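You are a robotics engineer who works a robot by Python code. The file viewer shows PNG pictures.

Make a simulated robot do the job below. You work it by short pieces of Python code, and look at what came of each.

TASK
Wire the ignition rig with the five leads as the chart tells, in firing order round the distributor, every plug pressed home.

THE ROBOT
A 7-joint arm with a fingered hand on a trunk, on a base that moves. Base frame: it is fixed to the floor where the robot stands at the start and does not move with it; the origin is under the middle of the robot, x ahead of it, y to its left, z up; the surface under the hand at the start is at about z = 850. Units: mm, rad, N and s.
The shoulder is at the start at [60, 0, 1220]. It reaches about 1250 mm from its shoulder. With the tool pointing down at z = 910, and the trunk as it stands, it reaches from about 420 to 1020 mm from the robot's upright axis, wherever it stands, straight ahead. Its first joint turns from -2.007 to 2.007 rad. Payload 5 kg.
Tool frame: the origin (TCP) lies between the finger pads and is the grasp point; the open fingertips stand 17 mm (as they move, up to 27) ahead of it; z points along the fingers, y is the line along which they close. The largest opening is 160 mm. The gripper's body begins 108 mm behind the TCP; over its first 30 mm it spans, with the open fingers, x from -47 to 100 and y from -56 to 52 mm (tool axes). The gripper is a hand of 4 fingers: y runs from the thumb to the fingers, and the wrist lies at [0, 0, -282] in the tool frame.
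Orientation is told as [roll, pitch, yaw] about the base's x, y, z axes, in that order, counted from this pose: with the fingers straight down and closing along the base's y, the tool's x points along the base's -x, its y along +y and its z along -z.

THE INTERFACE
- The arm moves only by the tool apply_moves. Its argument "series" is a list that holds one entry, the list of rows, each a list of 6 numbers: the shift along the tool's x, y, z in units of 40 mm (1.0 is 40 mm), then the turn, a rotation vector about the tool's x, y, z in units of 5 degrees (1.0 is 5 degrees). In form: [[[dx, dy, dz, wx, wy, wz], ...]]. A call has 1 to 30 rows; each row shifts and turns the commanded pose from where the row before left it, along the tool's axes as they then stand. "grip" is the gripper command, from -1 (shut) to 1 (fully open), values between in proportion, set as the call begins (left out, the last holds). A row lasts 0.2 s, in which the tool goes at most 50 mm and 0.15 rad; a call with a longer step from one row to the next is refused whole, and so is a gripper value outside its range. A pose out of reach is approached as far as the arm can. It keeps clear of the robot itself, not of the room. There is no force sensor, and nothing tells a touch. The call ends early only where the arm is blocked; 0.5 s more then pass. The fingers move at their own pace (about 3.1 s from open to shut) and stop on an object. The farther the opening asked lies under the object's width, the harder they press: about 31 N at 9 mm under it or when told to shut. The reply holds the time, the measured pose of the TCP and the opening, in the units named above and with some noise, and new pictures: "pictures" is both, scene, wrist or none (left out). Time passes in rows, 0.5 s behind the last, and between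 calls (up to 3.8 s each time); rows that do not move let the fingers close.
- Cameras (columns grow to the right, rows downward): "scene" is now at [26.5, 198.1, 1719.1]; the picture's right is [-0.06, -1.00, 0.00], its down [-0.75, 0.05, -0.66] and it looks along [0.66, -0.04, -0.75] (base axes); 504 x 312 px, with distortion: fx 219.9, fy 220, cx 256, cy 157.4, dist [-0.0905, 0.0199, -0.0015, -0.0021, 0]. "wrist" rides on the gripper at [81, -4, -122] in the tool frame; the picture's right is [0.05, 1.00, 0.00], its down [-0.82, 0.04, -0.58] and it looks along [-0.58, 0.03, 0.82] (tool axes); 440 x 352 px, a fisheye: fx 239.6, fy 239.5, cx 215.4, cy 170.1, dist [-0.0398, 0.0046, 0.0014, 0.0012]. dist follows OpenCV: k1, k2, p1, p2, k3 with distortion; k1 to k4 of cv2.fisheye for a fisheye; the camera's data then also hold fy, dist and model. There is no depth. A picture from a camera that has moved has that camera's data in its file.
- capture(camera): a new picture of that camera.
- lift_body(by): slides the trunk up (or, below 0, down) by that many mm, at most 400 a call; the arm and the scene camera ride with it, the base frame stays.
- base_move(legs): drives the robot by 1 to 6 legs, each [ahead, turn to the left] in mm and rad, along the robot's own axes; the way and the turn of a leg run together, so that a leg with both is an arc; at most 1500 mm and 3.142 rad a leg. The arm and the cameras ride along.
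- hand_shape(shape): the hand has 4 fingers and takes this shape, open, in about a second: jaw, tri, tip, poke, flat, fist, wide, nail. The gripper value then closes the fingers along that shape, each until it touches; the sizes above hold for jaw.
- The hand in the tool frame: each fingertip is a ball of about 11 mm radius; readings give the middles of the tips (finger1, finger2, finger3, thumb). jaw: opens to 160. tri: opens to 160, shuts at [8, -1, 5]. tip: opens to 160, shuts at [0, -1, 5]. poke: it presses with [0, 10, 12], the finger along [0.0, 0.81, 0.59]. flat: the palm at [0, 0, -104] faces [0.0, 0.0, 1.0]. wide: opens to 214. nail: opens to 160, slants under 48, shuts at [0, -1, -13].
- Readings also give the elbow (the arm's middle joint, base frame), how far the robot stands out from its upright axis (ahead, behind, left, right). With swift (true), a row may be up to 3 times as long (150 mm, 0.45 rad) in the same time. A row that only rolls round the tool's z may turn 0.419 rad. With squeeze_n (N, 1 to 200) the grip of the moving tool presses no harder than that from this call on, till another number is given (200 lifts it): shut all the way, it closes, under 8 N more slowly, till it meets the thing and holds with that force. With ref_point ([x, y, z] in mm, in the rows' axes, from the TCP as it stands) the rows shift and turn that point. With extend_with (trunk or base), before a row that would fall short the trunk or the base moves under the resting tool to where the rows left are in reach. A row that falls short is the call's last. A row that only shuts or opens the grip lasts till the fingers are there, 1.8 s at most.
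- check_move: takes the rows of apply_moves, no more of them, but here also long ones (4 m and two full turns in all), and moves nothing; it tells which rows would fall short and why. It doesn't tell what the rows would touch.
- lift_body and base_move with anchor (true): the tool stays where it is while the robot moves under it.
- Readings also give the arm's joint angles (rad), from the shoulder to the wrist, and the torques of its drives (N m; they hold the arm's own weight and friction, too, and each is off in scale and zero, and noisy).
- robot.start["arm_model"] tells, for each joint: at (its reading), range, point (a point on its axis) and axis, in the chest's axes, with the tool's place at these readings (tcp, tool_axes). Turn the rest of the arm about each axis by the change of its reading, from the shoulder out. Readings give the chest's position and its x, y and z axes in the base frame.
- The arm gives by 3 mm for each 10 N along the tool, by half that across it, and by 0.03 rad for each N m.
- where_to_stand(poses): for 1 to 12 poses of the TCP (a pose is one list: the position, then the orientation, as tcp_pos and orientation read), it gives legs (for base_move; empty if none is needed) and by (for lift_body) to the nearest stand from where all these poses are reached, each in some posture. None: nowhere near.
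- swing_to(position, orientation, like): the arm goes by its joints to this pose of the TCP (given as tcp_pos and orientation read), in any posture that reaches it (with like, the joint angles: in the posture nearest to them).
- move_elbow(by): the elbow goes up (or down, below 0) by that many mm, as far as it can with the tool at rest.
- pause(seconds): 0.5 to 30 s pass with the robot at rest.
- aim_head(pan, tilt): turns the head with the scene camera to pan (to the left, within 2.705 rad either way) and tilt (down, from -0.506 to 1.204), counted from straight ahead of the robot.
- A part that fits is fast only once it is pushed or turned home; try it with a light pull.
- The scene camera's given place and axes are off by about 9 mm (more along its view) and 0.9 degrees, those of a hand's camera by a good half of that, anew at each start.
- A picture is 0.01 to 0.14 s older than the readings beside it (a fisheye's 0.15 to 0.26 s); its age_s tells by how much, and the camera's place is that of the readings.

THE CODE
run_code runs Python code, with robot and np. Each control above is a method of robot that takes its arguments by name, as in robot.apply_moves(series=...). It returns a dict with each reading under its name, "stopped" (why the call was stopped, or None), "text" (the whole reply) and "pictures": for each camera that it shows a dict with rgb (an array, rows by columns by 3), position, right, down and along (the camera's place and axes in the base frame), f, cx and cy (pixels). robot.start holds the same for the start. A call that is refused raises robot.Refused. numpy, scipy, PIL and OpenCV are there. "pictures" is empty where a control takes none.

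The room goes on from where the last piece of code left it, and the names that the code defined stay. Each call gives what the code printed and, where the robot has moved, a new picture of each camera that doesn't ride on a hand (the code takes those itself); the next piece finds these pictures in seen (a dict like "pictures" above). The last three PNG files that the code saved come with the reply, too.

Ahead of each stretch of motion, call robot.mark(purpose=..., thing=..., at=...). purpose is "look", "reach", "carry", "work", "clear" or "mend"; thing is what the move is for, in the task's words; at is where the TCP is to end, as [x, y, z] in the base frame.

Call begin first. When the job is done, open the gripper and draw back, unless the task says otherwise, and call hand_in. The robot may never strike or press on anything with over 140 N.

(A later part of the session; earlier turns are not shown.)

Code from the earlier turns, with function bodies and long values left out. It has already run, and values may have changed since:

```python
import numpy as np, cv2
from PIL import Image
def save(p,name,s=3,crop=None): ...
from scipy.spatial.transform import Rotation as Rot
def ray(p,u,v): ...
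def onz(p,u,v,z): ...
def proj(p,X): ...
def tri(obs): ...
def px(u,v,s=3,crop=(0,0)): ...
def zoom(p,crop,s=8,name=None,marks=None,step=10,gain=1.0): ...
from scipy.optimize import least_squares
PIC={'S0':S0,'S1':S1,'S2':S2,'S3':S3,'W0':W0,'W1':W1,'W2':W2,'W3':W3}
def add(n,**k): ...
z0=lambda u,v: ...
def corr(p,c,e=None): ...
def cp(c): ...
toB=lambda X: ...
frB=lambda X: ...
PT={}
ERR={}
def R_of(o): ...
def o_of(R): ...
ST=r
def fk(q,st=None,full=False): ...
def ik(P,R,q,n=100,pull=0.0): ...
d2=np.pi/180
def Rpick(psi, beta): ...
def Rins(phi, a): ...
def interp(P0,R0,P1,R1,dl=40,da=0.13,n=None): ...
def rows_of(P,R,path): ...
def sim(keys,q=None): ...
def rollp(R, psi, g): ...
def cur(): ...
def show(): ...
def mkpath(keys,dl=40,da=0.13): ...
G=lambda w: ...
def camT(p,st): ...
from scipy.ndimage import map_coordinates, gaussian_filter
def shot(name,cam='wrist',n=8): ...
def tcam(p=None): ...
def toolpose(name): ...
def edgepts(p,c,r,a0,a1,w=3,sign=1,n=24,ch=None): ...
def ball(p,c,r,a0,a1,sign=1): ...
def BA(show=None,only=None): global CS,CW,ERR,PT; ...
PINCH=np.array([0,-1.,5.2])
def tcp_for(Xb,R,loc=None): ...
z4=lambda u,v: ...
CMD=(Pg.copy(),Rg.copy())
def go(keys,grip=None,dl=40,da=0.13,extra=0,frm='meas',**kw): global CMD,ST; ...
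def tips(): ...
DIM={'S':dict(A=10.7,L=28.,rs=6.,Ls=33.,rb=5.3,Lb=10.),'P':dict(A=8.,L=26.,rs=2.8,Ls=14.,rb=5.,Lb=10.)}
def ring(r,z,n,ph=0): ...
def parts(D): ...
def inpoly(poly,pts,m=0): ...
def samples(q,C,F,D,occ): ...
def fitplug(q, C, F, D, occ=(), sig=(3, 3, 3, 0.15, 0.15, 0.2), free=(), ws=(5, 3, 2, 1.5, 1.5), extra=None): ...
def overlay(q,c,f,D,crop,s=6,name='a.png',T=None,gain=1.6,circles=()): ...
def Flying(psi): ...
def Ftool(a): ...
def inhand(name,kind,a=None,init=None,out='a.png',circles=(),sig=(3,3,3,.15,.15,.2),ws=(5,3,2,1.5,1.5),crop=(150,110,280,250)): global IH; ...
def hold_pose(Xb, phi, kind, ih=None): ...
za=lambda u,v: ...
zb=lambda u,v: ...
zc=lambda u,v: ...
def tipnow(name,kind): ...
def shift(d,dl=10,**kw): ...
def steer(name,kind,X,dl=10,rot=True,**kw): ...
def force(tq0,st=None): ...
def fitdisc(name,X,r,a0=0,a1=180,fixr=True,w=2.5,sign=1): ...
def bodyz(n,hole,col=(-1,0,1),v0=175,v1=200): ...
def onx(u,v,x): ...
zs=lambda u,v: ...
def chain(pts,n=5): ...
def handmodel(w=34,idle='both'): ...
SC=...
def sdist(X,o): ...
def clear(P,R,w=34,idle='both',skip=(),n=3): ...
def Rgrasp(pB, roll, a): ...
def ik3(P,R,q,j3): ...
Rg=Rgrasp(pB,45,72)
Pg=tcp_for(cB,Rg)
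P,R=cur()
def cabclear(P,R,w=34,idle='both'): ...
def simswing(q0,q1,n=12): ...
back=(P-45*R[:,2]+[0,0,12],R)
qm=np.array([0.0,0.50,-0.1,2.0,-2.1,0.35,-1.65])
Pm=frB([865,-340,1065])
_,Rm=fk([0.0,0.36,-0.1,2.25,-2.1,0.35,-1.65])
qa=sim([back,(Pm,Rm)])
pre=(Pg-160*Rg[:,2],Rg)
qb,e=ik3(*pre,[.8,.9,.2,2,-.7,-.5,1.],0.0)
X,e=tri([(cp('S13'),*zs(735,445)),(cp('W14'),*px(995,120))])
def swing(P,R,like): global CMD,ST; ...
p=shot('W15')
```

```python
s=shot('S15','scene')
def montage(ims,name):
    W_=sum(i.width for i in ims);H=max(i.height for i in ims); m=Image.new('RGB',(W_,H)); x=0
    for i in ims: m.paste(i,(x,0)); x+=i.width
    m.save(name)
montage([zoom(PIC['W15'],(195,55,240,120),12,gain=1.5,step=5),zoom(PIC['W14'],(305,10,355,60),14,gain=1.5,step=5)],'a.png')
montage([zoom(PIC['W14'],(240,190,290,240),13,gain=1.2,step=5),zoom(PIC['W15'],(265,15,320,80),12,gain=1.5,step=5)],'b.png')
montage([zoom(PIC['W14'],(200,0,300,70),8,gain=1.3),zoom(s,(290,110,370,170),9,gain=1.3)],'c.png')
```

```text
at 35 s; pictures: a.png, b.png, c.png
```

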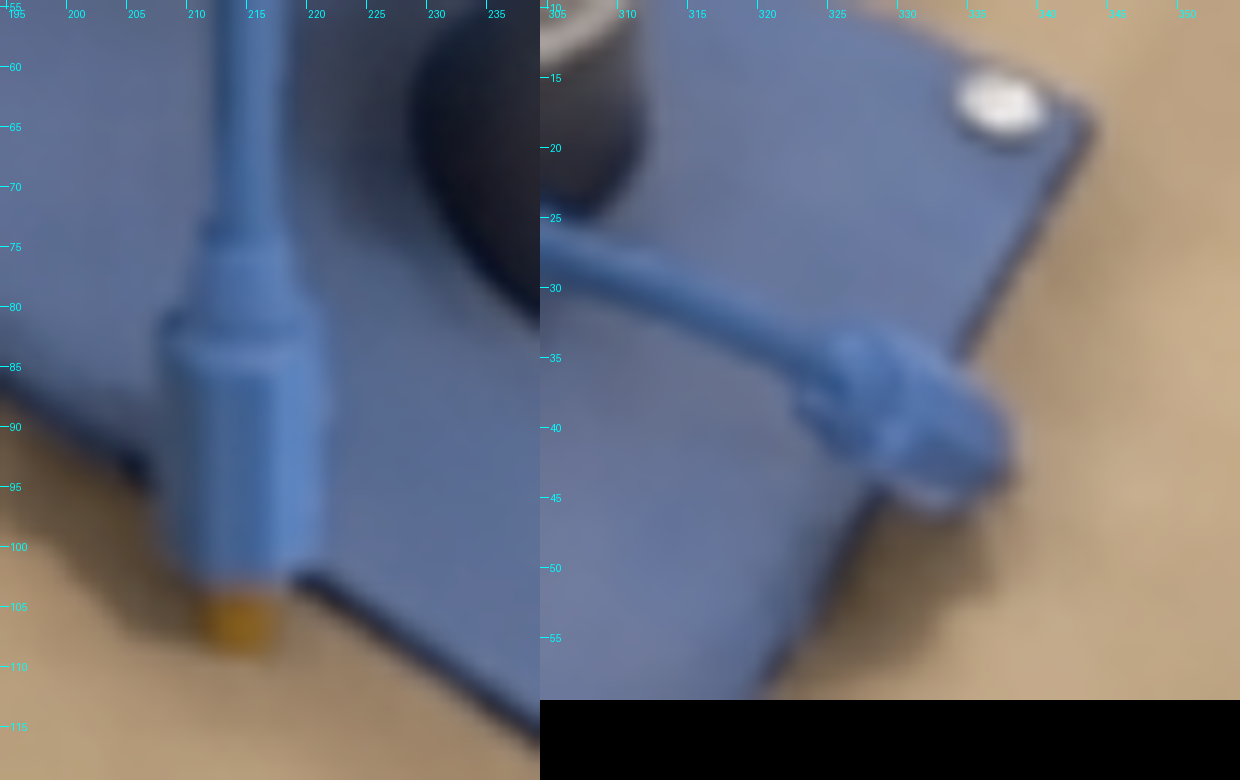

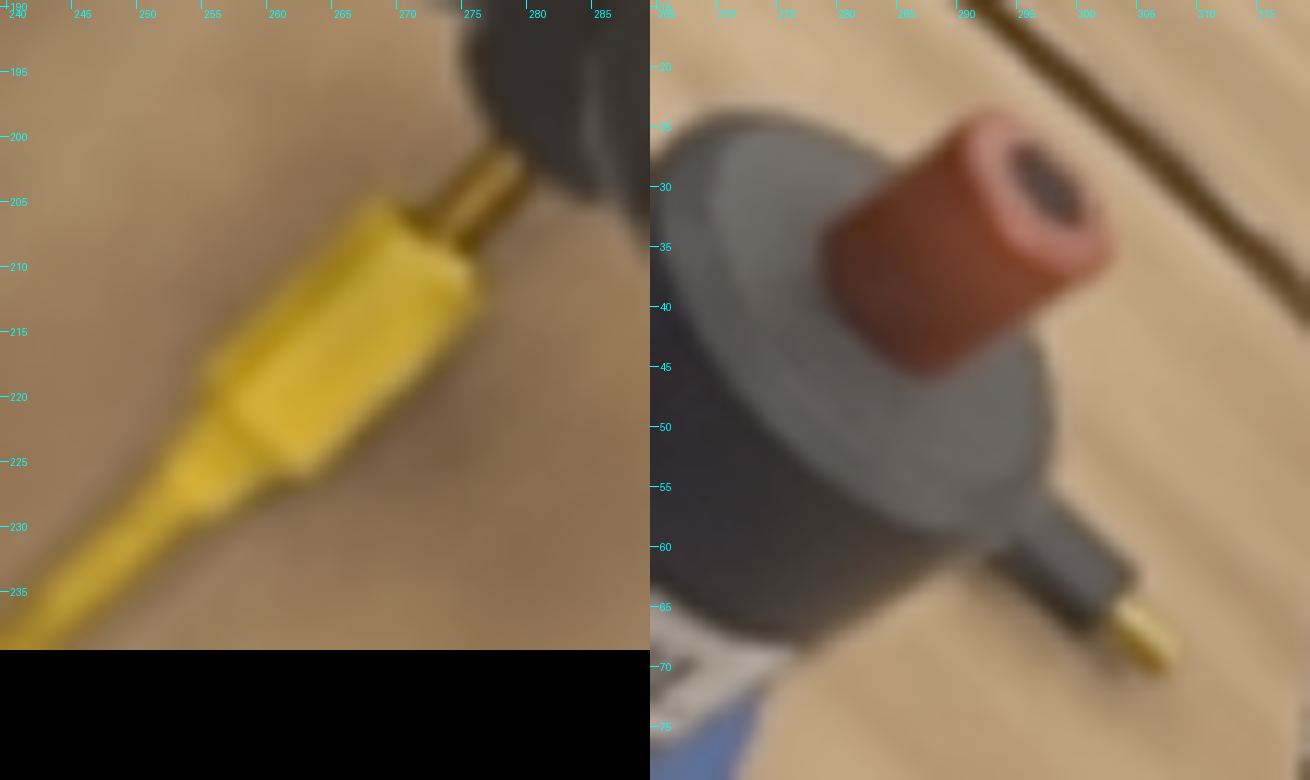

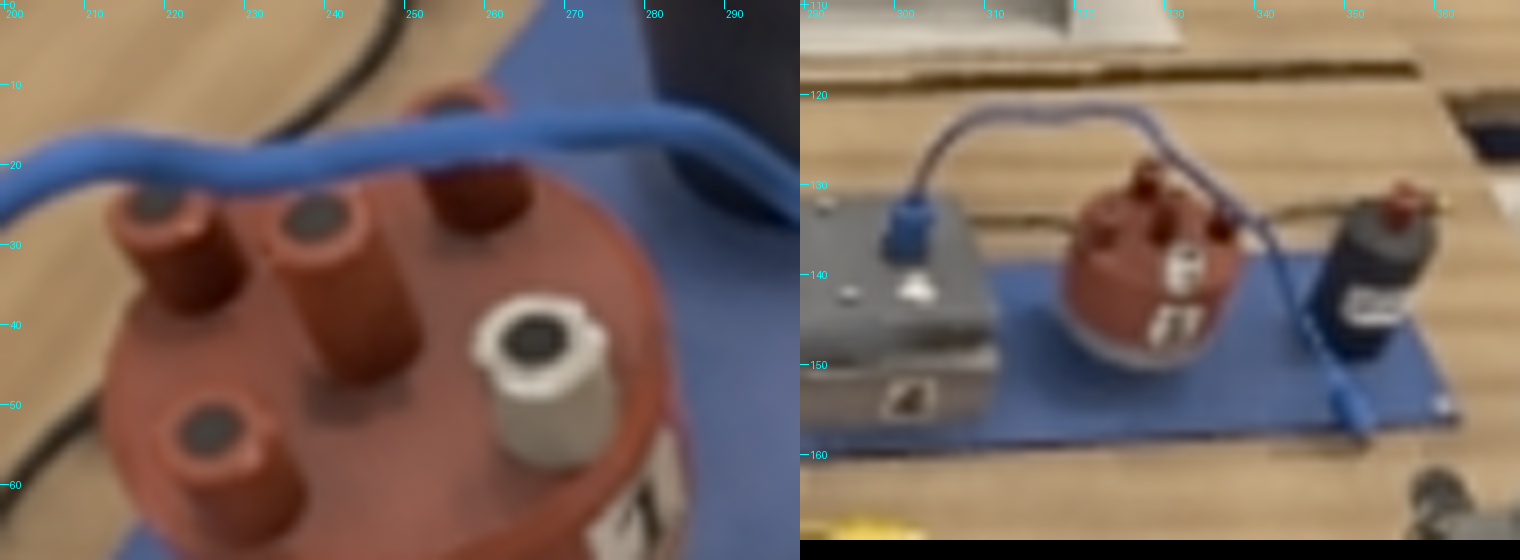

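```python
a1=lambda u,v:px(u,v,12,(195,55)); a2=lambda u,v:px(u-540,v,14,(305,10)); b1=lambda u,v:px(u,v,13,(240,190)); b2=lambda u,v:px(u-650,v,12,(265,15)); c1=lambda u,v:px(u,v,8,(200,0)); c2=lambda u,v:px(u-800,v,9,(290,110))
add('coil',W15=b2(1046,186),S15=c2(1402,190)); add('scrFR',W15=px(762,346),W14=a2(1002,101),S15=c2(1443,404))
add('tc',W14=c1(316,216));add('tL',W14=c1(209,434));add('t1',W14=c1(535,340));add('tB',W14=c1(157,202))
add('b3',W14=px(555,535));add('b2',W14=px(459,685)); add('yP',W14=b1(345,340),W15=px(37,102))
add('kRtip',W15=b2(1165,660),W8=px(563,104,9,(250,85)),W1=px(405,810,8,(175,140)))
add('bP2',W15=a1(245,450),W14=a2(905,420),S15=c2(1350,405)); add('bP2b',W15=a1(246,232),W14=a2(822,372))
add('rPtip',W15=px(459,909),W1=px(290,416))
BA(show=['h1','h2','h3','h4','t1','tB','tL','tR','tc','kR','kRtip','coil','yP','bP2','bP2b','rP','rPtip','scrFR'])
ax=PT['bP2']-PT['bP2b']; print(toB(ax),np.linalg.norm(ax))
c,f,DD,T,e=fitplug(cp('W14'),PT['yP'],Flying(-92),DIM['P'],sig=(.3,2,2,.1,.005,.1),free=('A','L','rs'),ws=(3,2,1.5,1.5)); print(toB(c),toB(f[:,2]),DD,e)
overlay(cp('W14'),c,f,DD,(240,190,290,240),13,'a.png',T)
```

```text
cost 94.5 394 CW [ 1.58 -4.9  -2.2 ] [-9.89 -3.45 -4.14] sd [0.38 0.33 0.51] [1.34 1.39 1.28] tipres [ 0.01  1.43  0.25  0.41 -1.01 -0.11  0.37 -0.45 -1.16  0.68]
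bP2 bench [ 892.71 -594.14  873.28] [1.34 0.81 1.95] [0.1, 0.1, 0.6]
bP2b bench [ 897.9  -578.4   897.17] [1.26 0.76 1.73] [0.2, 0.3]
coil bench [ 968.15 -621.4   975.43] [2.03 0.8  1.51] [0.1, 0.7, 0.4, 0.1, 0.3]
h1 bench [971.21 -92.87 944.51] [1.15 0.65 1.49] [0.1, 0.2, 0.0, 0.3, 0.6, 0.5, 0.4, 0.8]
h2 bench [ 971.13 -173.46  943.84] [1.19 0.7  1.52] [0.4, 0.2, 0.4, 0.3, 0.1, 0.3]
h3 bench [ 970.45 -253.33  944.85] [1.51 0.7  1.9 ] [0.2, 0.1, 0.2, 0.5, 0.1, 0.2]
h4 bench [ 970.89 -333.83  943.48] [1.18 0.57 1.79] [0.3, 0.2, 0.4, 0.1, 0.1, 0.1]
kR bench [1082.41 -716.89  853.74] [4.3  3.23 3.74] [0.1, 0.2]
kRtip bench [1078.25 -737.24  860.1 ] [2.23 1.29 1.86] [0.2, 0.4, 0.2]
rP bench [ 630.97 -604.22  855.68] [1.2  1.83 2.24] [0.4, 0.6, 0.4, 0.3, 0.3]
rPtip bench [ 629.2  -633.25  855.72] [0.92 2.01 3.34] [0.0, 0.1]
scrFR bench [ 905.54 -661.41  861.4 ] [1.66 1.08 2.13] [0.1, 0.2, 0.5, 0.2, 0.0, 0.3]
t1 bench [ 934.39 -484.08  966.76] [1.14 0.92 1.51] [0.2, 0.1, 0.3]
tB bench [1007.34 -484.91  965.74] [1.56 0.87 1.57] [0.1, 1.0, 0.4, 0.0]
tL bench [ 970.44 -447.84  966.98] [1.19 0.74 1.41] [0.2, 0.1, 0.1, 0.2]
tR bench [ 970.28 -519.9   967.17] [1.66 1.42 1.77] [0.1, 0.1]
tc bench [ 970.84 -484.69  978.44] [1.33 0.89 1.46] [0.3, 0.1, 0.3]
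yP bench [ 834.89 -302.72  858.64] [0.62 0.6  1.31] [0.4, 0.7, 0.3, 0.2, 0.6, 0.3, 0.4]
[ -5.18 -15.74 -23.89] 29.078641134007817
[ 834.74 -303.05  858.64] [-0.13 -0.99  0.  ] {'A': np.float64(8.014900892213664), 'L': np.float64(26.017199170824274), 'rs': np.float64(4.210301227042862), 'Ls': 14.0, 'rb': 5.0, 'Lb': 10.0} 0.09488882718043085
at 35 s; pictures: a.png
```

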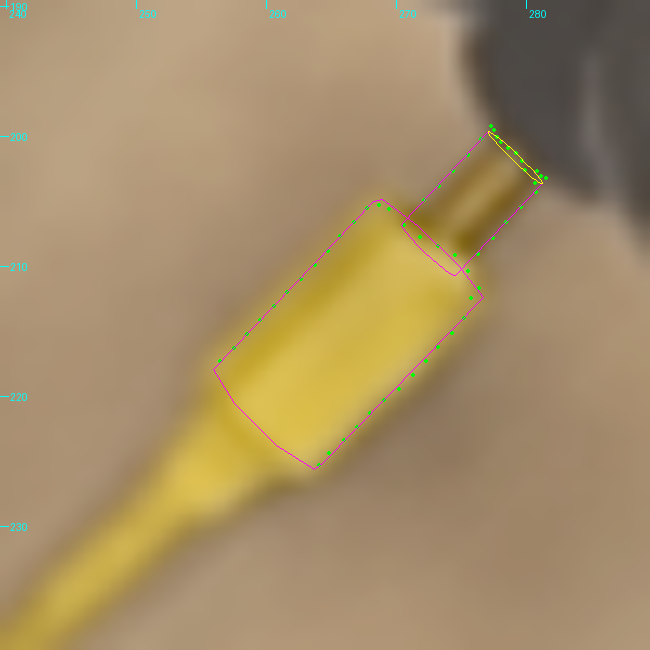

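```python
DIM['P']=dict(A=8.,L=26.,rs=3.9,Ls=16.,rb=5.,Lb=10.)
def setscene():
    c=toB(PT['coil']); SC['coil']=('cyl',(c[0],c[1],25,953)); SC['coilT']=('cyl',(c[0],c[1],9,c[2]))
    c=toB(PT['tc']); SC['dist']=('cyl',(c[0],c[1],53,947)); SC['tcT']=('cyl',(c[0],c[1],9,c[2]))
    for n in ['t1','tB','tL','tR']: SC[n+'T']=('cyl',(*toB(PT[n])[:2],9,967))
setscene()
def Faxis(pB,roll):
    e3=frB(pB)/np.linalg.norm(pB); e1=np.array([0,0,1.])-e3*e3[2]; e1/=np.linalg.norm(e1); e1=Rot.from_rotvec(e3*roll*d2).apply(e1); return np.stack([e1,np.cross(e3,e1),e3],1)
c,f,DD,T,e=fitplug(cp('W15'),PT['bP2'],Faxis([-.25,-.53,-.8],45),DIM['P'],sig=(1.5,1.5,1.5,.08,.08,.2),ws=(2.5,2,1.5,1.5)); print(toB(c),toB(f[:,2]),toB(f[:,0]),e,'tip',toB(c+29*f[:,2]))
overlay(cp('W15'),c,f,DD,(195,55,240,120),12,'a.png',T); overlay(cp('W14'),c,f,DD,(305,10,355,60),14,'b.png')
print('plate edge',[toB(onz(cp('W15'),*px(*a),857)) for a in [(400,150),(600,275),(765,378)]])
pB=toB(f[:,2]); cB=toB(c)
for roll in (30,35,40,45,50):
  for a in (66,72):
    R=Rgrasp(pB,roll,a); P=tcp_for(cB-pB*4,R); print(roll,a,clear(P,R,28,'both',n=4))
```

```text
[ 892.24 -593.57  873.38] [-0.16 -0.51 -0.84] [-0.81 -0.43  0.41] 0.11605180951551174 tip [ 887.63 -608.38  848.87]
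plate edge [array([ 894.81, -474.85,  857.  ]), array([ 891.6 , -579.35,  857.  ]), array([ 894.79, -670.82,  857.  ])]
30 66 [(-21.6, 'f1', 'coil'), (-5.6, 'f1', 'coilT'), (7.1, 'thtip', 'table'), (15.5, 'f2', 'coil')]
30 72 [(-20.1, 'f1', 'coil'), (-4.1, 'f1', 'coilT'), (7.0, 'thtip', 'table'), (15.6, 'f2tip', 'plate')]
35 66 [(-16.4, 'f1', 'coil'), (-0.4, 'f1', 'coilT'), (6.0, 'thtip', 'table'), (13.9, 'thtip', 'plate')]
35 72 [(-15.3, 'f1', 'coil'), (0.7, 'f1', 'coilT'), (5.9, 'thtip', 'table'), (13.9, 'thtip', 'plate')]
40 66 [(-11.0, 'f1', 'coil'), (5.0, 'f1', 'coilT'), (5.0, 'thtip', 'table'), (11.9, 'thtip', 'plate')]
40 72 [(-9.6, 'f1', 'coil'), (4.9, 'thtip', 'table'), (6.4, 'f1', 'coilT'), (11.9, 'thtip', 'plate')]
45 66 [(-4.9, 'f1', 'coil'), (4.1, 'thtip', 'table'), (9.8, 'thtip', 'plate'), (11.1, 'f1', 'coilT')]
45 72 [(-3.4, 'f1', 'coil'), (4.0, 'thtip', 'table'), (9.8, 'thtip', 'plate'), (10.4, 'th', 'table')]
50 66 [(1.5, 'f1', 'coil'), (3.2, 'thtip', 'table'), (7.6, 'thtip', 'plate'), (10.2, 'th', 'table')]
50 72 [(3.1, 'thtip', 'table'), (3.2, 'f1', 'coil'), (7.6, 'thtip', 'plate'), (8.6, 'th', 'table')]
at 35 s; pictures: a.png, b.png
```

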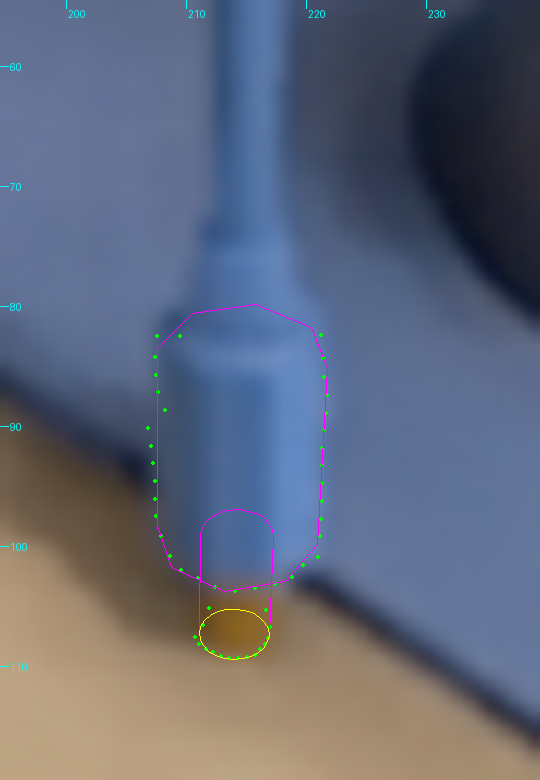

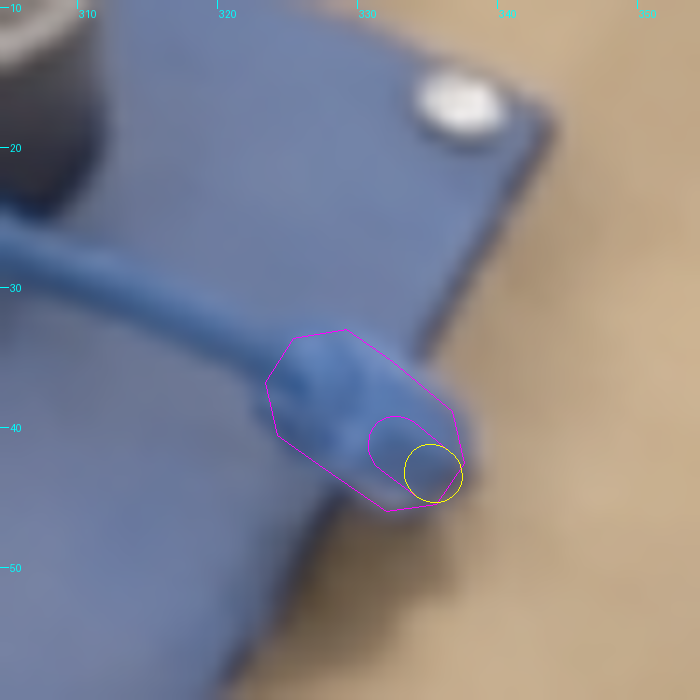

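```python
SC['plate']=('box',(894,1047,-672,-24,850,857))
pB=np.array([-.19,-.53,-.825]);pB/=np.linalg.norm(pB); cB=np.array([892.3,-593.8,874.5])
Rg=Rgrasp(pB,54,71); Pg=tcp_for(cB-pB*4,Rg); print(clear(Pg,Rg,30))
go([(Pg-35*Rg[:,2],Rg,28)],grip=G(32))
p=shot('W16'); q=cp('W16')
c,f,DD,T,e=fitplug(q,frB(cB),Faxis(pB,45),DIM['P'],sig=(2,2,2,.08,.08,.2),ws=(4,2.5,2,1.5,1.5)); print(toB(c),toB(f[:,2]),toB(f[:,0]),e,'tip',toB(c+29*f[:,2]))
overlay(q,c,f,DD,(160,90,270,200),8,'a.png',T)
```

```text
[(1.1, 'thtip', 'plate'), (2.5, 'thtip', 'table'), (7.4, 'th', 'table')]
t 36.5 stop None tcpB [ 860.72 -591.34  902.1 ] grip 31.4 q [0.733, 0.881, 0.038, 2.033, -0.84, -0.768, 1.155] tips [[29.9, 125.6, -15.1], [0.7, 26.5, 7.1], [-30.4, 115.9, -7.7], [-0.4, -29.1, 4.4]] tq [-0.88, -34.97, 1.12, -7.97, 0.13, -1.5, -0.09]
   off aim [0.01 1.21 0.44] [ 0.04  0.06 -0.12]
[ 887.7  -591.44  882.48] [-0.13 -0.53 -0.84] [-0.91 -0.28  0.31] 0.10577508697894517 tip [ 883.97 -606.71  858.11]
at 36 s; pictures: scene, a.png
```

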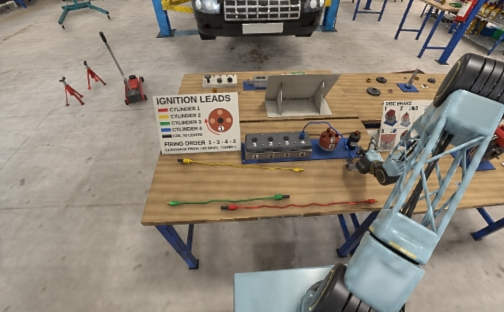

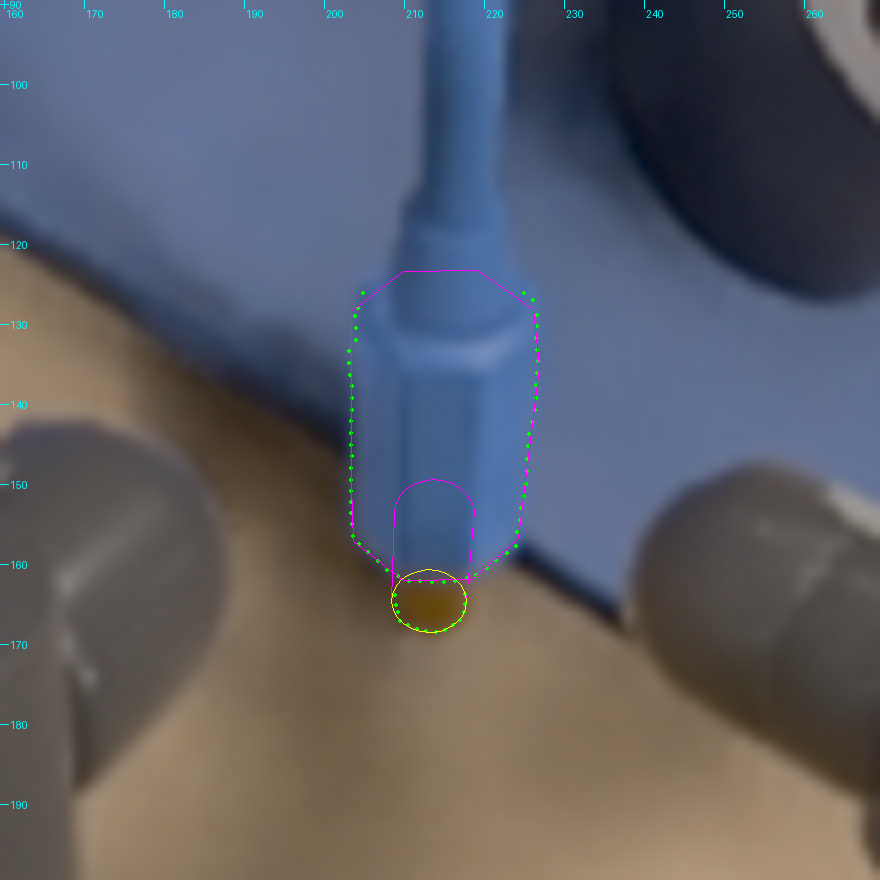

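```python
def fitmulti(qs,C,F,D,sig=(3,3,3,.15,.15,.2),free=(),ws=(3,2,1.5,1.5),occs=None,extra=None):
    gs=[np.stack([gaussian_filter(np.sqrt(q['rgb'][:,:,c].astype(float)),0.6) for c in range(3)]) for q in qs]
    x=np.zeros(6+len(free))
    def st(x):
        DD=dict(D)
        for k,v in zip(free,x[6:]): DD[k]=float(D[k]+v)
        return C+F@x[:3],F@Rot.from_rotvec(x[3:6]).as_matrix(),DD
    for w in ws:
        c,f,DD=st(x); ALL=[]
        for iq,(q,g) in enumerate(zip(qs,gs)):
            S=samples(q,c,f,DD,occs[iq] if occs else ()); T=[];Wt=[]
            for k,i,j,t,n,u in S:
                s=np.arange(-w,w+.01,.1); v=np.stack([map_coordinates(g[ch],[u[1]+s*n[1],u[0]+s*n[0]],order=1) for ch in range(3)])
                v=gaussian_filter(v,(0,4),mode='nearest'); gr=np.linalg.norm(np.gradient(v,axis=1),axis=0)*10; m=np.argmax(gr*(1-.3*(s/w)**2)); T.append(u+s[m]*n); Wt.append(min(1,gr[m]/0.8))
            ALL.append((q,S,np.array(T),np.array([s[4] for s in S]),np.array(Wt)))
        def res(x):
            c,f,DD=st(x); PP=parts(DD); r_=[]
            for q,S,T,N,Wt in ALL:
                V=np.array([PP[k][i]*(1-t)+PP[k][j]*t for k,i,j,t,_,_ in S]); r_.append(((proj(q,c+V@f.T)-T)*N).sum(1)*Wt/0.5)
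            r_+=[x[:6]/np.array(sig),x[6:]/3]
            if extra: r_.append(extra(c,f,DD))
            return np.concatenate(r_)
        s=least_squares(res,x,loss='cauchy',f_scale=1.5); x=s.x
    c,f,DD=st(x); return c,f,DD,[a[2] for a in ALL],float(np.median(np.abs(s.fun))*.5)
add('bP2',W16=px(485,440,8,(160,90)))
qs=[cp(n) for n in ['W14','W15','W16']]
c,f,DD,T,e=fitmulti(qs,frB(cB),Faxis(pB,54),DIM['P'],free=('A','L','rs','Ls')); print(toB(c),toB(f[:,2]),toB(f[:,0]),DD,e,'tip',toB(c+(DD['L']/2+DD['Ls'])*f[:,2]))
for q,cr,s_,nm,t in zip(qs,[(305,10,355,60),(195,55,240,120),(180,105,250,180)],[12,10,9],['a','b','c'],T): overlay(q,c,f,DD,cr,s_,nm+'.png',t)
montage([Image.open(n+'.png') for n in 'abc'],'m.png')
import os
for n in 'abc': os.remove(n+'.png')
```

```text
[ 892.49 -593.45  875.44] [-0.23 -0.55 -0.81] [-0.92 -0.14  0.36] {'A': 8.349538213019098, 'L': 27.89801090369067, 'rs': 3.465085473061944, 'Ls': 14.472629764856345, 'rb': 5.0, 'Lb': 10.0} 0.20087617174461211 tip [ 885.89 -608.96  852.56]
at 36 s; pictures: m.png
```

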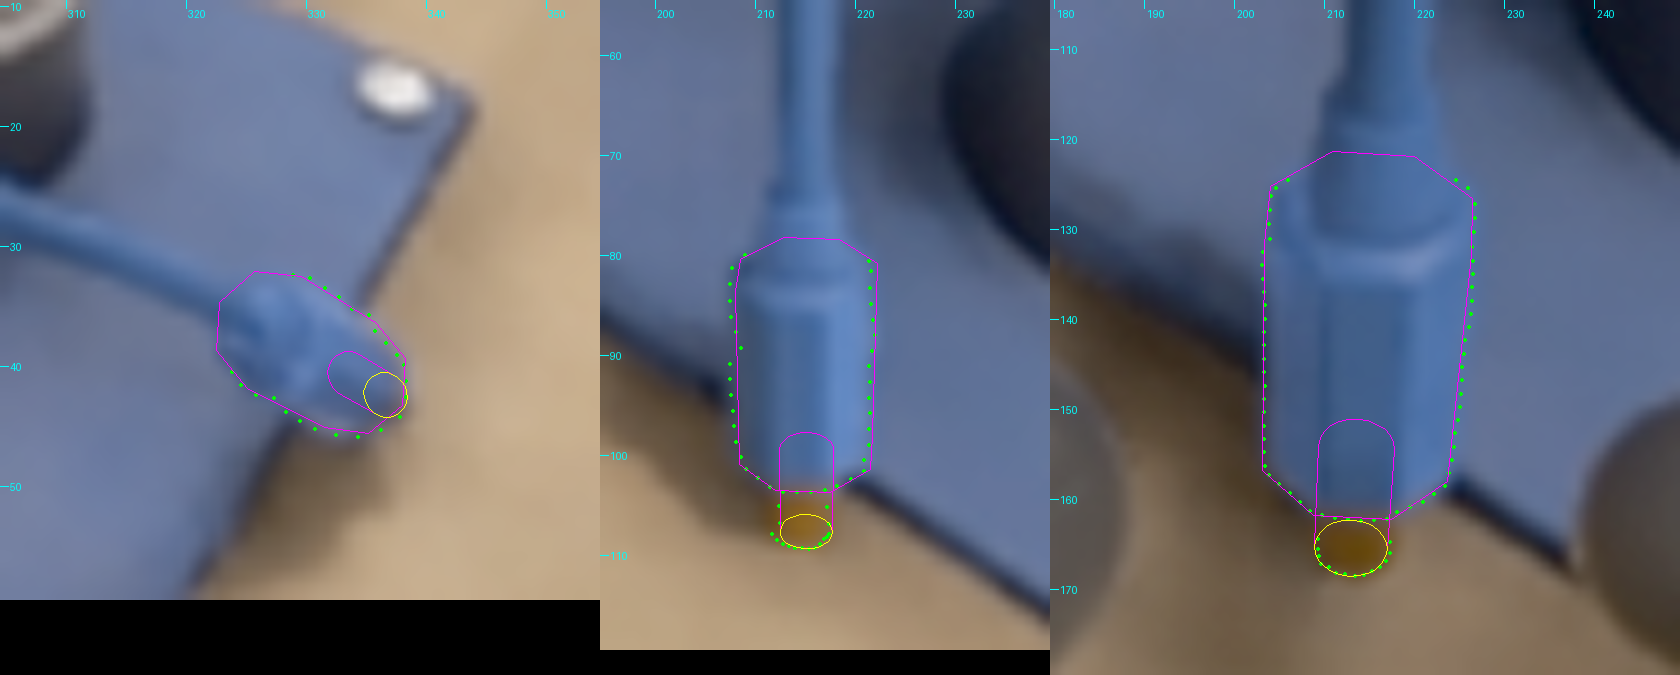

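```python
DIM['P']=dict(A=8.4,L=27.5,rs=3.6,Ls=15.,rb=5.,Lb=10.)
cB=toB(c);pB=toB(f[:,2])
def rims(c,r,hl): return [np.array([c[0]+s*hl,c[1]+r*np.cos(t),c[2]+r*np.sin(t),0.3]) for s in(-1,1) for t in np.arange(10)*np.pi/5]
def handmodel(w=34,idle='both'):
    h=w/2; M={}
    M['f2tip']=[np.array([0,h+9,5,11])]; M['thtip']=[np.array([0,-h-12.5,4,13])]
    M['f2']=chain([(0,h+9,5,11),(0,h+28,-9.5,12),(0,h*.8+45,-49,14),(0,35,-107,17)])[1:]+rims((0,h+28,-9.5),11,11)+rims((0,h*.8+45,-49),12,12)
    M['th']=chain([(0,-h-12.5,4,13),(0,-h-23,-18,14),(0,-h*.7-52,-51,16),(0,-35,-108,22)])[1:]+rims((0,-h-23,-18),12.5,14)+rims((0,-h*.7-52,-51),14,16)
    for nm,x in [('f1',30),('f3',-30)]:
        M[nm]=[]
        if idle!='open': M[nm]+=chain([(x,97,4,11),(x,89,-18,13),(x,72,-57,15),(x,35,-107,17)])
        if idle!='shut': M[nm]+=chain([(x,124,-14,11),(x,109,-32,13),(x,82,-65,15),(x,35,-107,17)])
    M['palm']=[np.array([x,y,z,22]) for x in(-27,0,27) for y in(-35,0,32) for z in(-126,-146)]+chain([(0,0,-170,45),(0,0,-282,50)])
    M['cam']=[np.array([x,y,-123,15]) for x in(60,85) for y in(-16,8)]
    return {k:np.array(v) for k,v in M.items()}
def scan(n,a,hp,phis,w=26):
    for phi in phis:
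        R=Rins(phi,a); P=PT[n]+[0,0,hp]-R@PINCH; print(n,a,hp,phi,clear(P,R,w,skip=(n+'T',),n=2))
for a in (64,71): scan('tB',a,19,range(-75,31,15))
```

```text
tB 64 19 -75 [(-3.2, 'f2', 'tcT'), (-1.9, 'f2tip', 'tcT')]
tB 64 19 -60 [(-1.5, 'f2', 'tcT'), (1.8, 'f2tip', 'tcT')]
tB 64 19 -45 [(2.6, 'f2', 'tcT'), (7.1, 'f2tip', 'tcT')]
tB 64 19 -30 [(9.4, 'f2', 'tRT'), (9.5, 'f2', 'tcT')]
tB 64 19 -15 [(4.3, 'f3', 'coil'), (12.5, 'f2', 'tRT')]
tB 64 19 0 [(-5.5, 'f3', 'coilT'), (2.2, 'f3', 'coil')]
tB 64 19 15 [(4.3, 'f3', 'coilT'), (7.1, 'th', 'tcT')]
tB 64 19 30 [(3.6, 'th', 'tcT'), (10.0, 'f3', 'coilT')]
tB 71 19 -75 [(-3.7, 'f2', 'tcT'), (-2.8, 'palm', 'p4')]
tB 71 19 -60 [(-5.0, 'palm', 'p4'), (-2.4, 'f2', 'tcT')]
tB 71 19 -45 [(0.9, 'f2', 'tcT'), (4.8, 'f3', 't1T')]
tB 71 19 -30 [(8.3, 'f2', 'tcT'), (8.4, 'f2', 'tRT')]
tB 71 19 -15 [(0.1, 'f3', 'coil'), (10.5, 'f3', 'coilT')]
tB 71 19 0 [(-3.9, 'f3', 'coilT'), (-1.4, 'f3', 'coil')]
tB 71 19 15 [(3.5, 'f3', 'coil'), (5.0, 'f3', 'coilT')]
tB 71 19 30 [(0.3, 'th', 'tcT'), (6.7, 'f3', 'coilT')]
at 36 s; pictures: none, as the robot has not moved
```

```python
Rg=Rgrasp(pB,54,72); Pg=tcp_for(cB-pB*3.5,Rg); print(clear(Pg,Rg,28))
Pm,Rm=toolpose('W16'); P,R=CMD
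go([(P+(Pg-Pm),Rg@Rm.T@R,14)],frm='cmd',grip=G(28))
go([],grip=-1,extra=1,frm='cmd')
p=shot('W17'); inhand('W17','P',init=(PINCH+Ftool(72)[:,2]*3.5,Ftool(72)),out='a.png'); save(p,'w.png',2)
```

```text
[(0.2, 'thtip', 'plate'), (3.2, 'thtip', 'table'), (4.9, 'th', 'table')]
t 37.6 stop None tcpB [ 888.37 -592.28  882.5 ] grip 27.4 q [0.677, 0.927, 0.031, 1.988, -0.709, -0.754, 1.107] tips [[29.5, 124.4, -13.7], [-0.6, 23.6, 6.1], [-29.5, 124.1, -13.4], [-0.5, -27.3, 4.1]] tq [-0.62, -35.03, 1.04, -7.87, 0.25, -1.36, -0.28]
   off aim [-0.58  1.31  0.92] [0.29 0.21 0.06]
t 39.1 stop None tcpB [ 889.14 -592.51  882.5 ] grip 14.1 q [0.675, 0.929, 0.03, 1.988, -0.705, -0.756, 1.105] tips [[30.4, 111.4, -3.5], [-0.1, 13.9, 5.1], [-28.8, 113.3, -6.0], [-0.4, -19.1, 3.2]] tq [-0.94, -35.82, 1.55, -8.24, 0.05, -1.46, -0.27]
   off aim [0.19 1.07 0.92] [0.14 0.1  0.02]
in hand: centre [-2.9  -1.31  5.85] a 73.1 side -0.1 pinch in plug [-0.22 -0.3  -2.96] tip [-30.41  -1.37  14.19] res 0.11 | tipB [ 885.1  -608.61  853.06] axisB [-0.25 -0.54 -0.8 ]
at 39 s; pictures: scene, a.png, w.png
```

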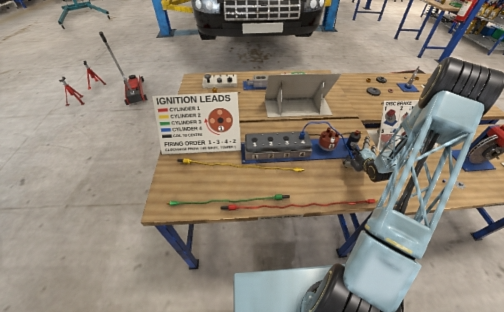

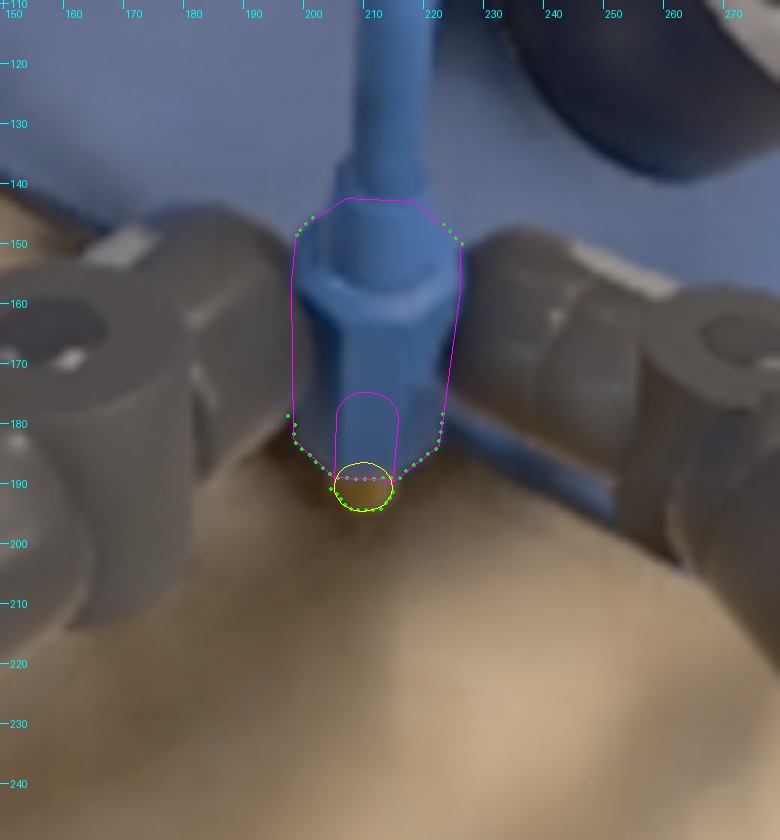

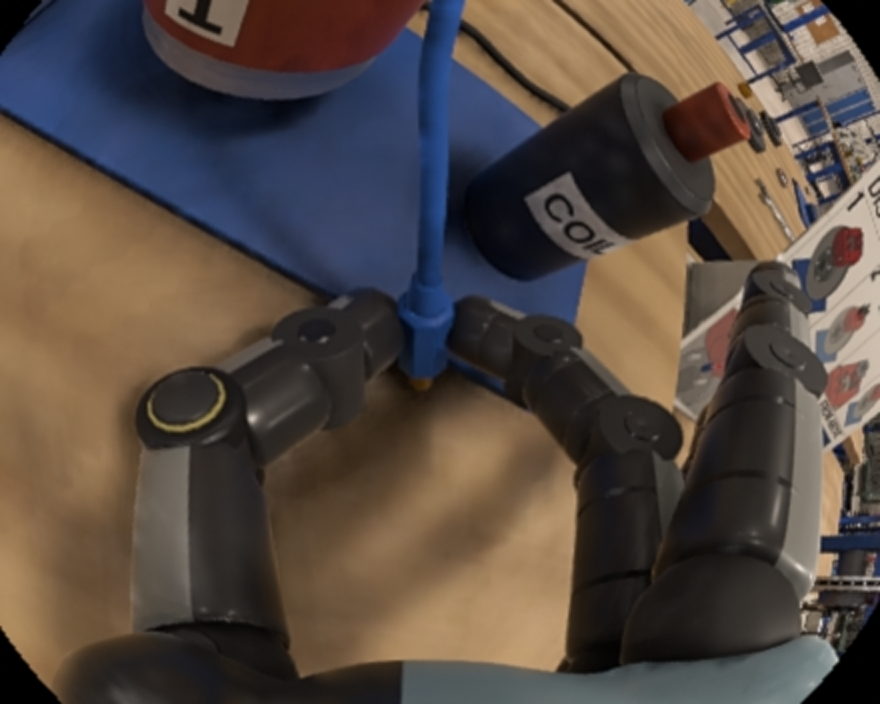

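```python
Ph,Rh=hold_pose(toB(PT['tB'])+[0,0,26],-30,'P'); P,R=cur()
keys=[(P+frB([-14,4,60]),R,22),(frB([900,-550,1025]),interp(P,R,Ph,Rh,n=3)[1][1]),(Ph+frB([-25,8,12]),Rh),(Ph,Rh,15)]
print(min((clear(p_,r_,18,n=1)[0] for p_,r_ in mkpath(keys,15)[2:])), robot.check_move(series=[rows_of(P,R,mkpath(keys,30))])['text'])
robot.mark(purpose='carry',thing='blue lead, distributor end to back tower',at=[float(v) for v in Ph])
go(keys,dl=30)
p=shot('W18'); inhand('W18','P',init=IH,out='a.png',circles=[(PT['tB'],9),(PT['tB'],4.5),(PT['tc'],9),(PT['tR'],9)]); save(p,'w.png',3)
s=shot('S18','scene'); zoom(s,(260,80,390,180),8,'s.png',gain=1.2)
```

```text
(36.3, 'f3', 'tRT') every row is in reach
fingertips at the last pose, as now bent (base frame): [[1107.0, -140.0, 1054.0], [1116.0, -44.0, 1023.0], [1087.0, -140.0, 997.0], [1117.0, -11.0, 1024.0]]
t 42.4 stop None tcpB [1003.73 -482.67 1023.5 ] grip 14.1 q [0.415, 0.836, 0.257, 2.016, 0.374, -1.049, 1.272] tips [[30.2, 95.1, 5.4], [-0.1, 13.9, 5.1], [-30.5, 94.0, 5.6], [-0.4, -19.1, 3.2]] tq [-0.59, -35.75, 3.23, -8.02, -0.87, -1.72, -0.19]
   off aim [ 1.15  0.98 -1.47] [-0.12  0.26  0.23]
in hand: centre [-4.44 -0.88  8.52] a 72.9 side -0.6 pinch in plug [ 1.88 -0.02 -5.22] tip [-31.91  -1.17  16.99] res 0.2 | tipB [1009.76 -484.9   988.7 ] axisB [ 0.01  0.01 -1.  ]
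at 42 s; pictures: scene, a.png, w.png, s.png
```

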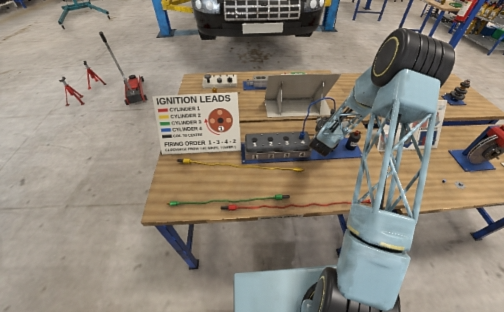

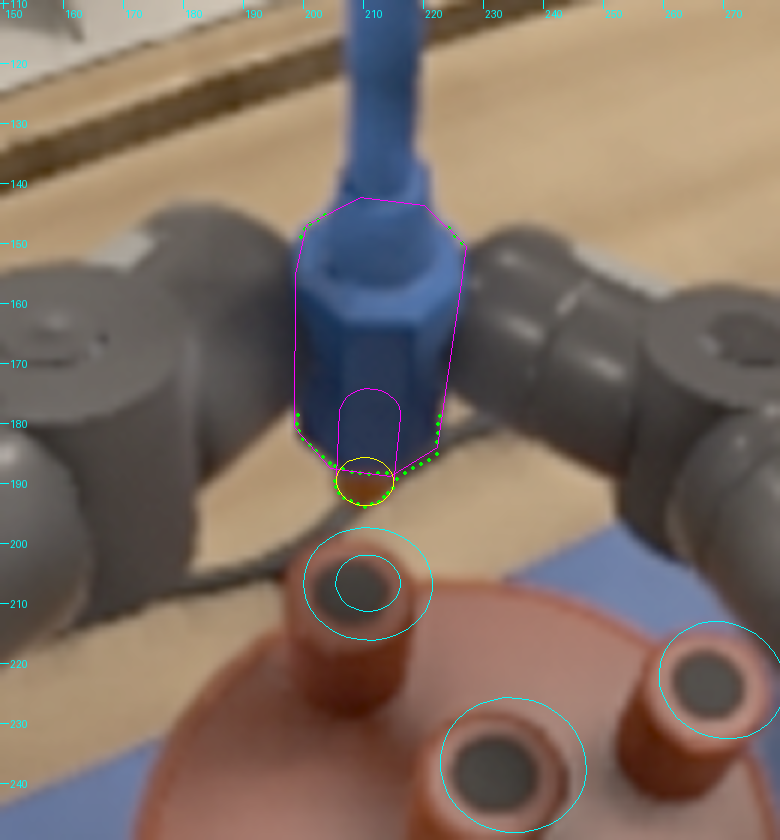

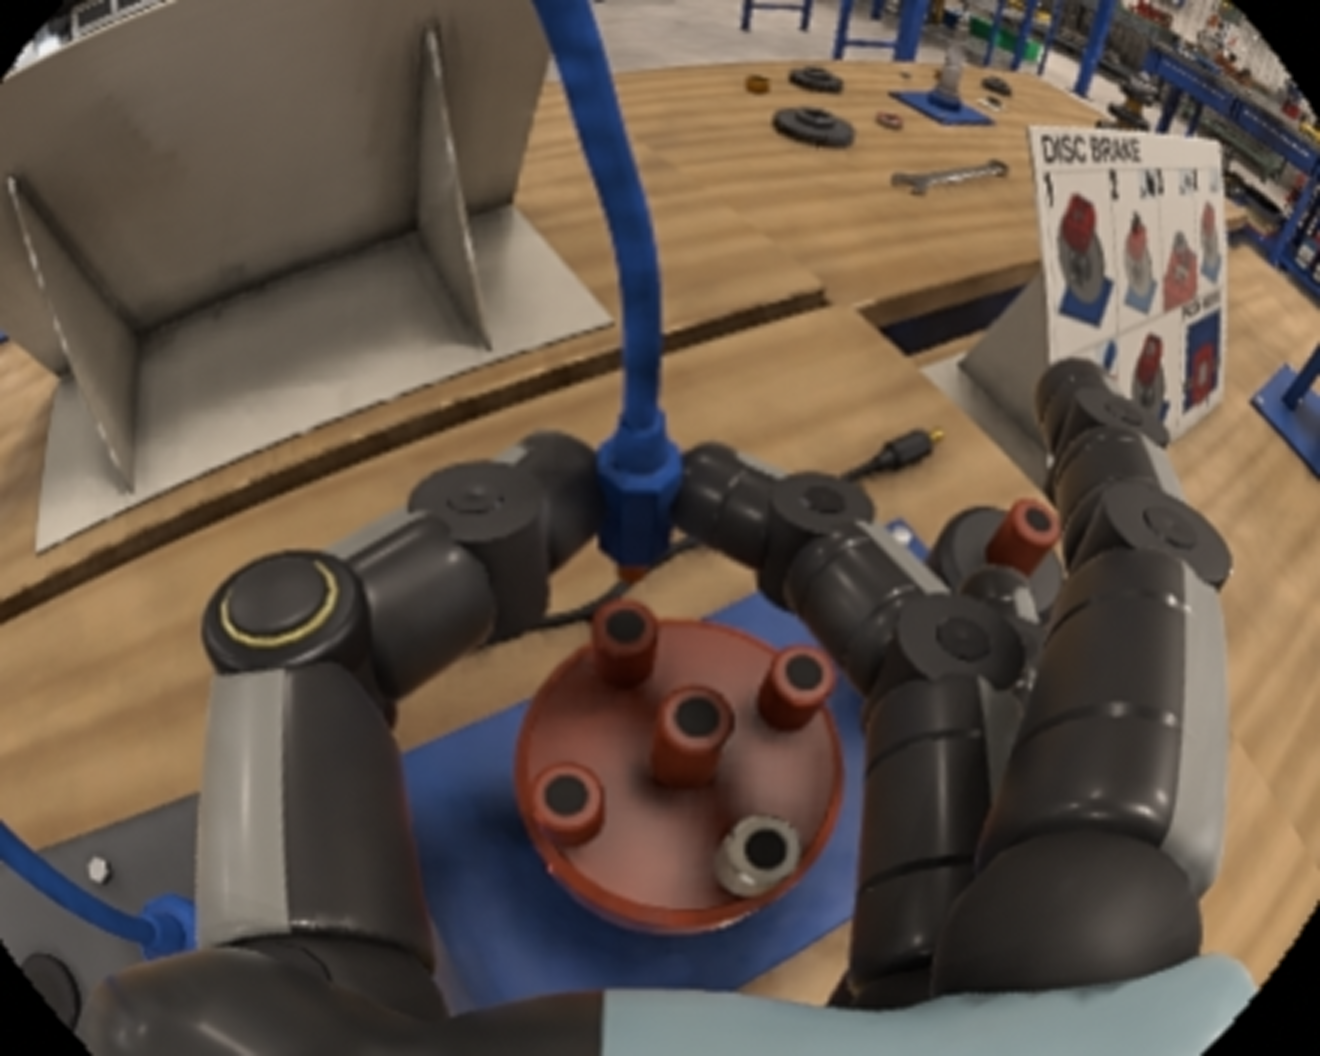

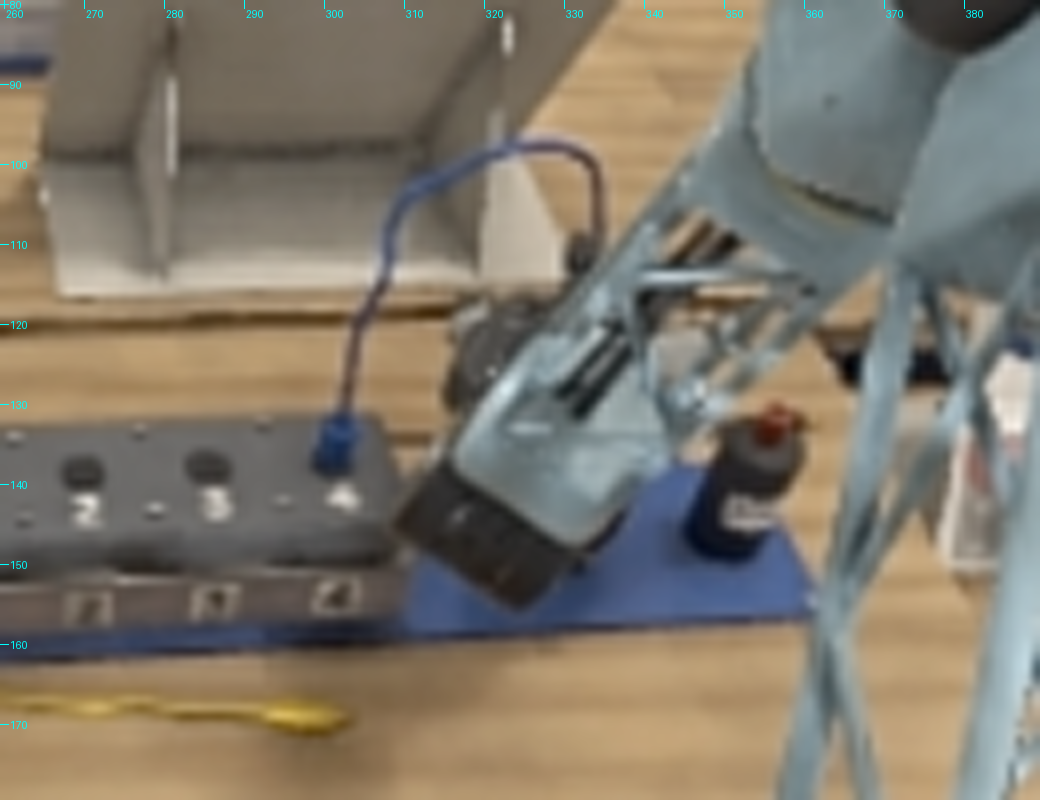

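```python
def darkc(name,u,v,r=5.5):
    g=gaussian_filter(PIC[name]['rgb'][:,:,0].astype(float),0.5); c=np.array([u,v],float)
    for _ in range(3):
        E=[]
        for a in np.arange(24)*np.pi/12:
            d=np.array([np.cos(a),np.sin(a)]); t=np.arange(r*.4,r*1.6,.1); vv=map_coordinates(g,[c[1]+t*d[1],c[0]+t*d[0]],order=3); E.append(c+t[np.argmax(np.gradient(vv))]*d)
        (x,y),(a,b),_=cv2.fitEllipse(np.array(E,np.float32)); c=np.array([x,y])
    print(name,c,round(a/2,1),round(b/2,1)); return tuple(c)
for n,a,r_ in [('tB',(625,627),6),('tc',(697,716),7),('tR',(803,672),6),('tL',(566,795),7),('t1',(765,850),7),('coil',(1037,519),4.5)]: add(n,W18=darkc('W18',*px(*a),r_))
add('kRtip',W18=px(941,435)); add('kR',W18=px(910,448))
BA(show=['t1','tB','tL','tR','tc','kR','kRtip','coil','h4']); print(ERR['W18']); setscene()
inhand('W17','P',init=(PINCH+Ftool(72)[:,2]*3.5,Ftool(72)),out='a.png',sig=(.7,1,.7,.1,.05,.1))
inhand('W18','P',init=IH,out='a.png',sig=(.3,1,.3,.05,.03,.05),ws=(2,1.5,1.5),circles=[(PT['tB'],8),(PT['tB'],4.7),(PT['tc'],8),(PT['tR'],8)])
```

```text
W18 [208.69 207.8 ] 5.7 7.7
W18 [233.65 237.83] 6.8 10.0
W18 [267.52 223.75] 5.7 6.4
W18 [188.31 264.71] 6.9 7.3
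W18 [254.78 282.66] 6.8 7.1
W18 [345.5  172.84] 3.2 4.8
cost 109.8 424 CW [ 1.52 -4.95 -2.16] [-9.6  -3.33 -5.4 ] sd [0.37 0.33 0.5 ] [1.29 1.32 1.21] tipres [ 0.08  1.64  0.31  0.49 -0.95  0.18  0.4  -0.48 -1.05  0.99]
coil bench [ 970.51 -622.6   974.28] [1.   0.72 1.02] [0.2, 0.8, 0.4, 0.2, 0.3, 0.1]
h4 bench [ 970.99 -333.75  943.87] [1.12 0.55 1.74] [0.3, 0.2, 0.4, 0.1, 0.1, 0.0]
kR bench [1082.21 -715.49  855.08] [3.37 2.48 3.3 ] [0.1, 0.2, 0.0]
kRtip bench [1078.62 -737.47  860.4 ] [1.89 1.18 1.74] [0.2, 0.5, 0.4, 0.1]
t1 bench [ 934.52 -483.15  967.86] [0.72 0.63 1.15] [0.1, 0.1, 0.5, 0.2]
tB bench [1007.11 -484.05  966.78] [1.02 0.6  1.23] [0.1, 1.0, 0.4, 0.2, 0.1]
tL bench [ 970.5  -447.24  967.85] [0.75 0.53 1.07] [0.2, 0.1, 0.0, 0.2, 0.1]
tR bench [ 970.41 -518.78  968.24] [0.98 0.8  1.38] [0.2, 0.1, 0.1]
tc bench [ 970.94 -484.6   978.91] [0.85 0.62 1.17] [0.5, 0.1, 0.3, 0.3]
[ 0.37 -1.18  0.51 -0.   -0.    0.  ]
in hand: centre [-3.13 -1.36  6.29] a 73.2 side 0.0 pinch in plug [ 0.14 -0.36 -3.31] tip [-30.65  -1.36  14.58] res 0.11 | tipB [ 885.3  -608.78  852.67] axisB [-0.25 -0.55 -0.8 ]
in hand: centre [-3.02 -0.93  6.47] a 71.7 side -0.4 pinch in plug [ 0.25  0.09 -3.26] tip [-30.31  -1.12  15.51] res 0.25 | tipB [1008.77 -485.75  991.2 ] axisB [ 0.03 -0.01 -1.  ]
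at 42 s; pictures: a.png
```

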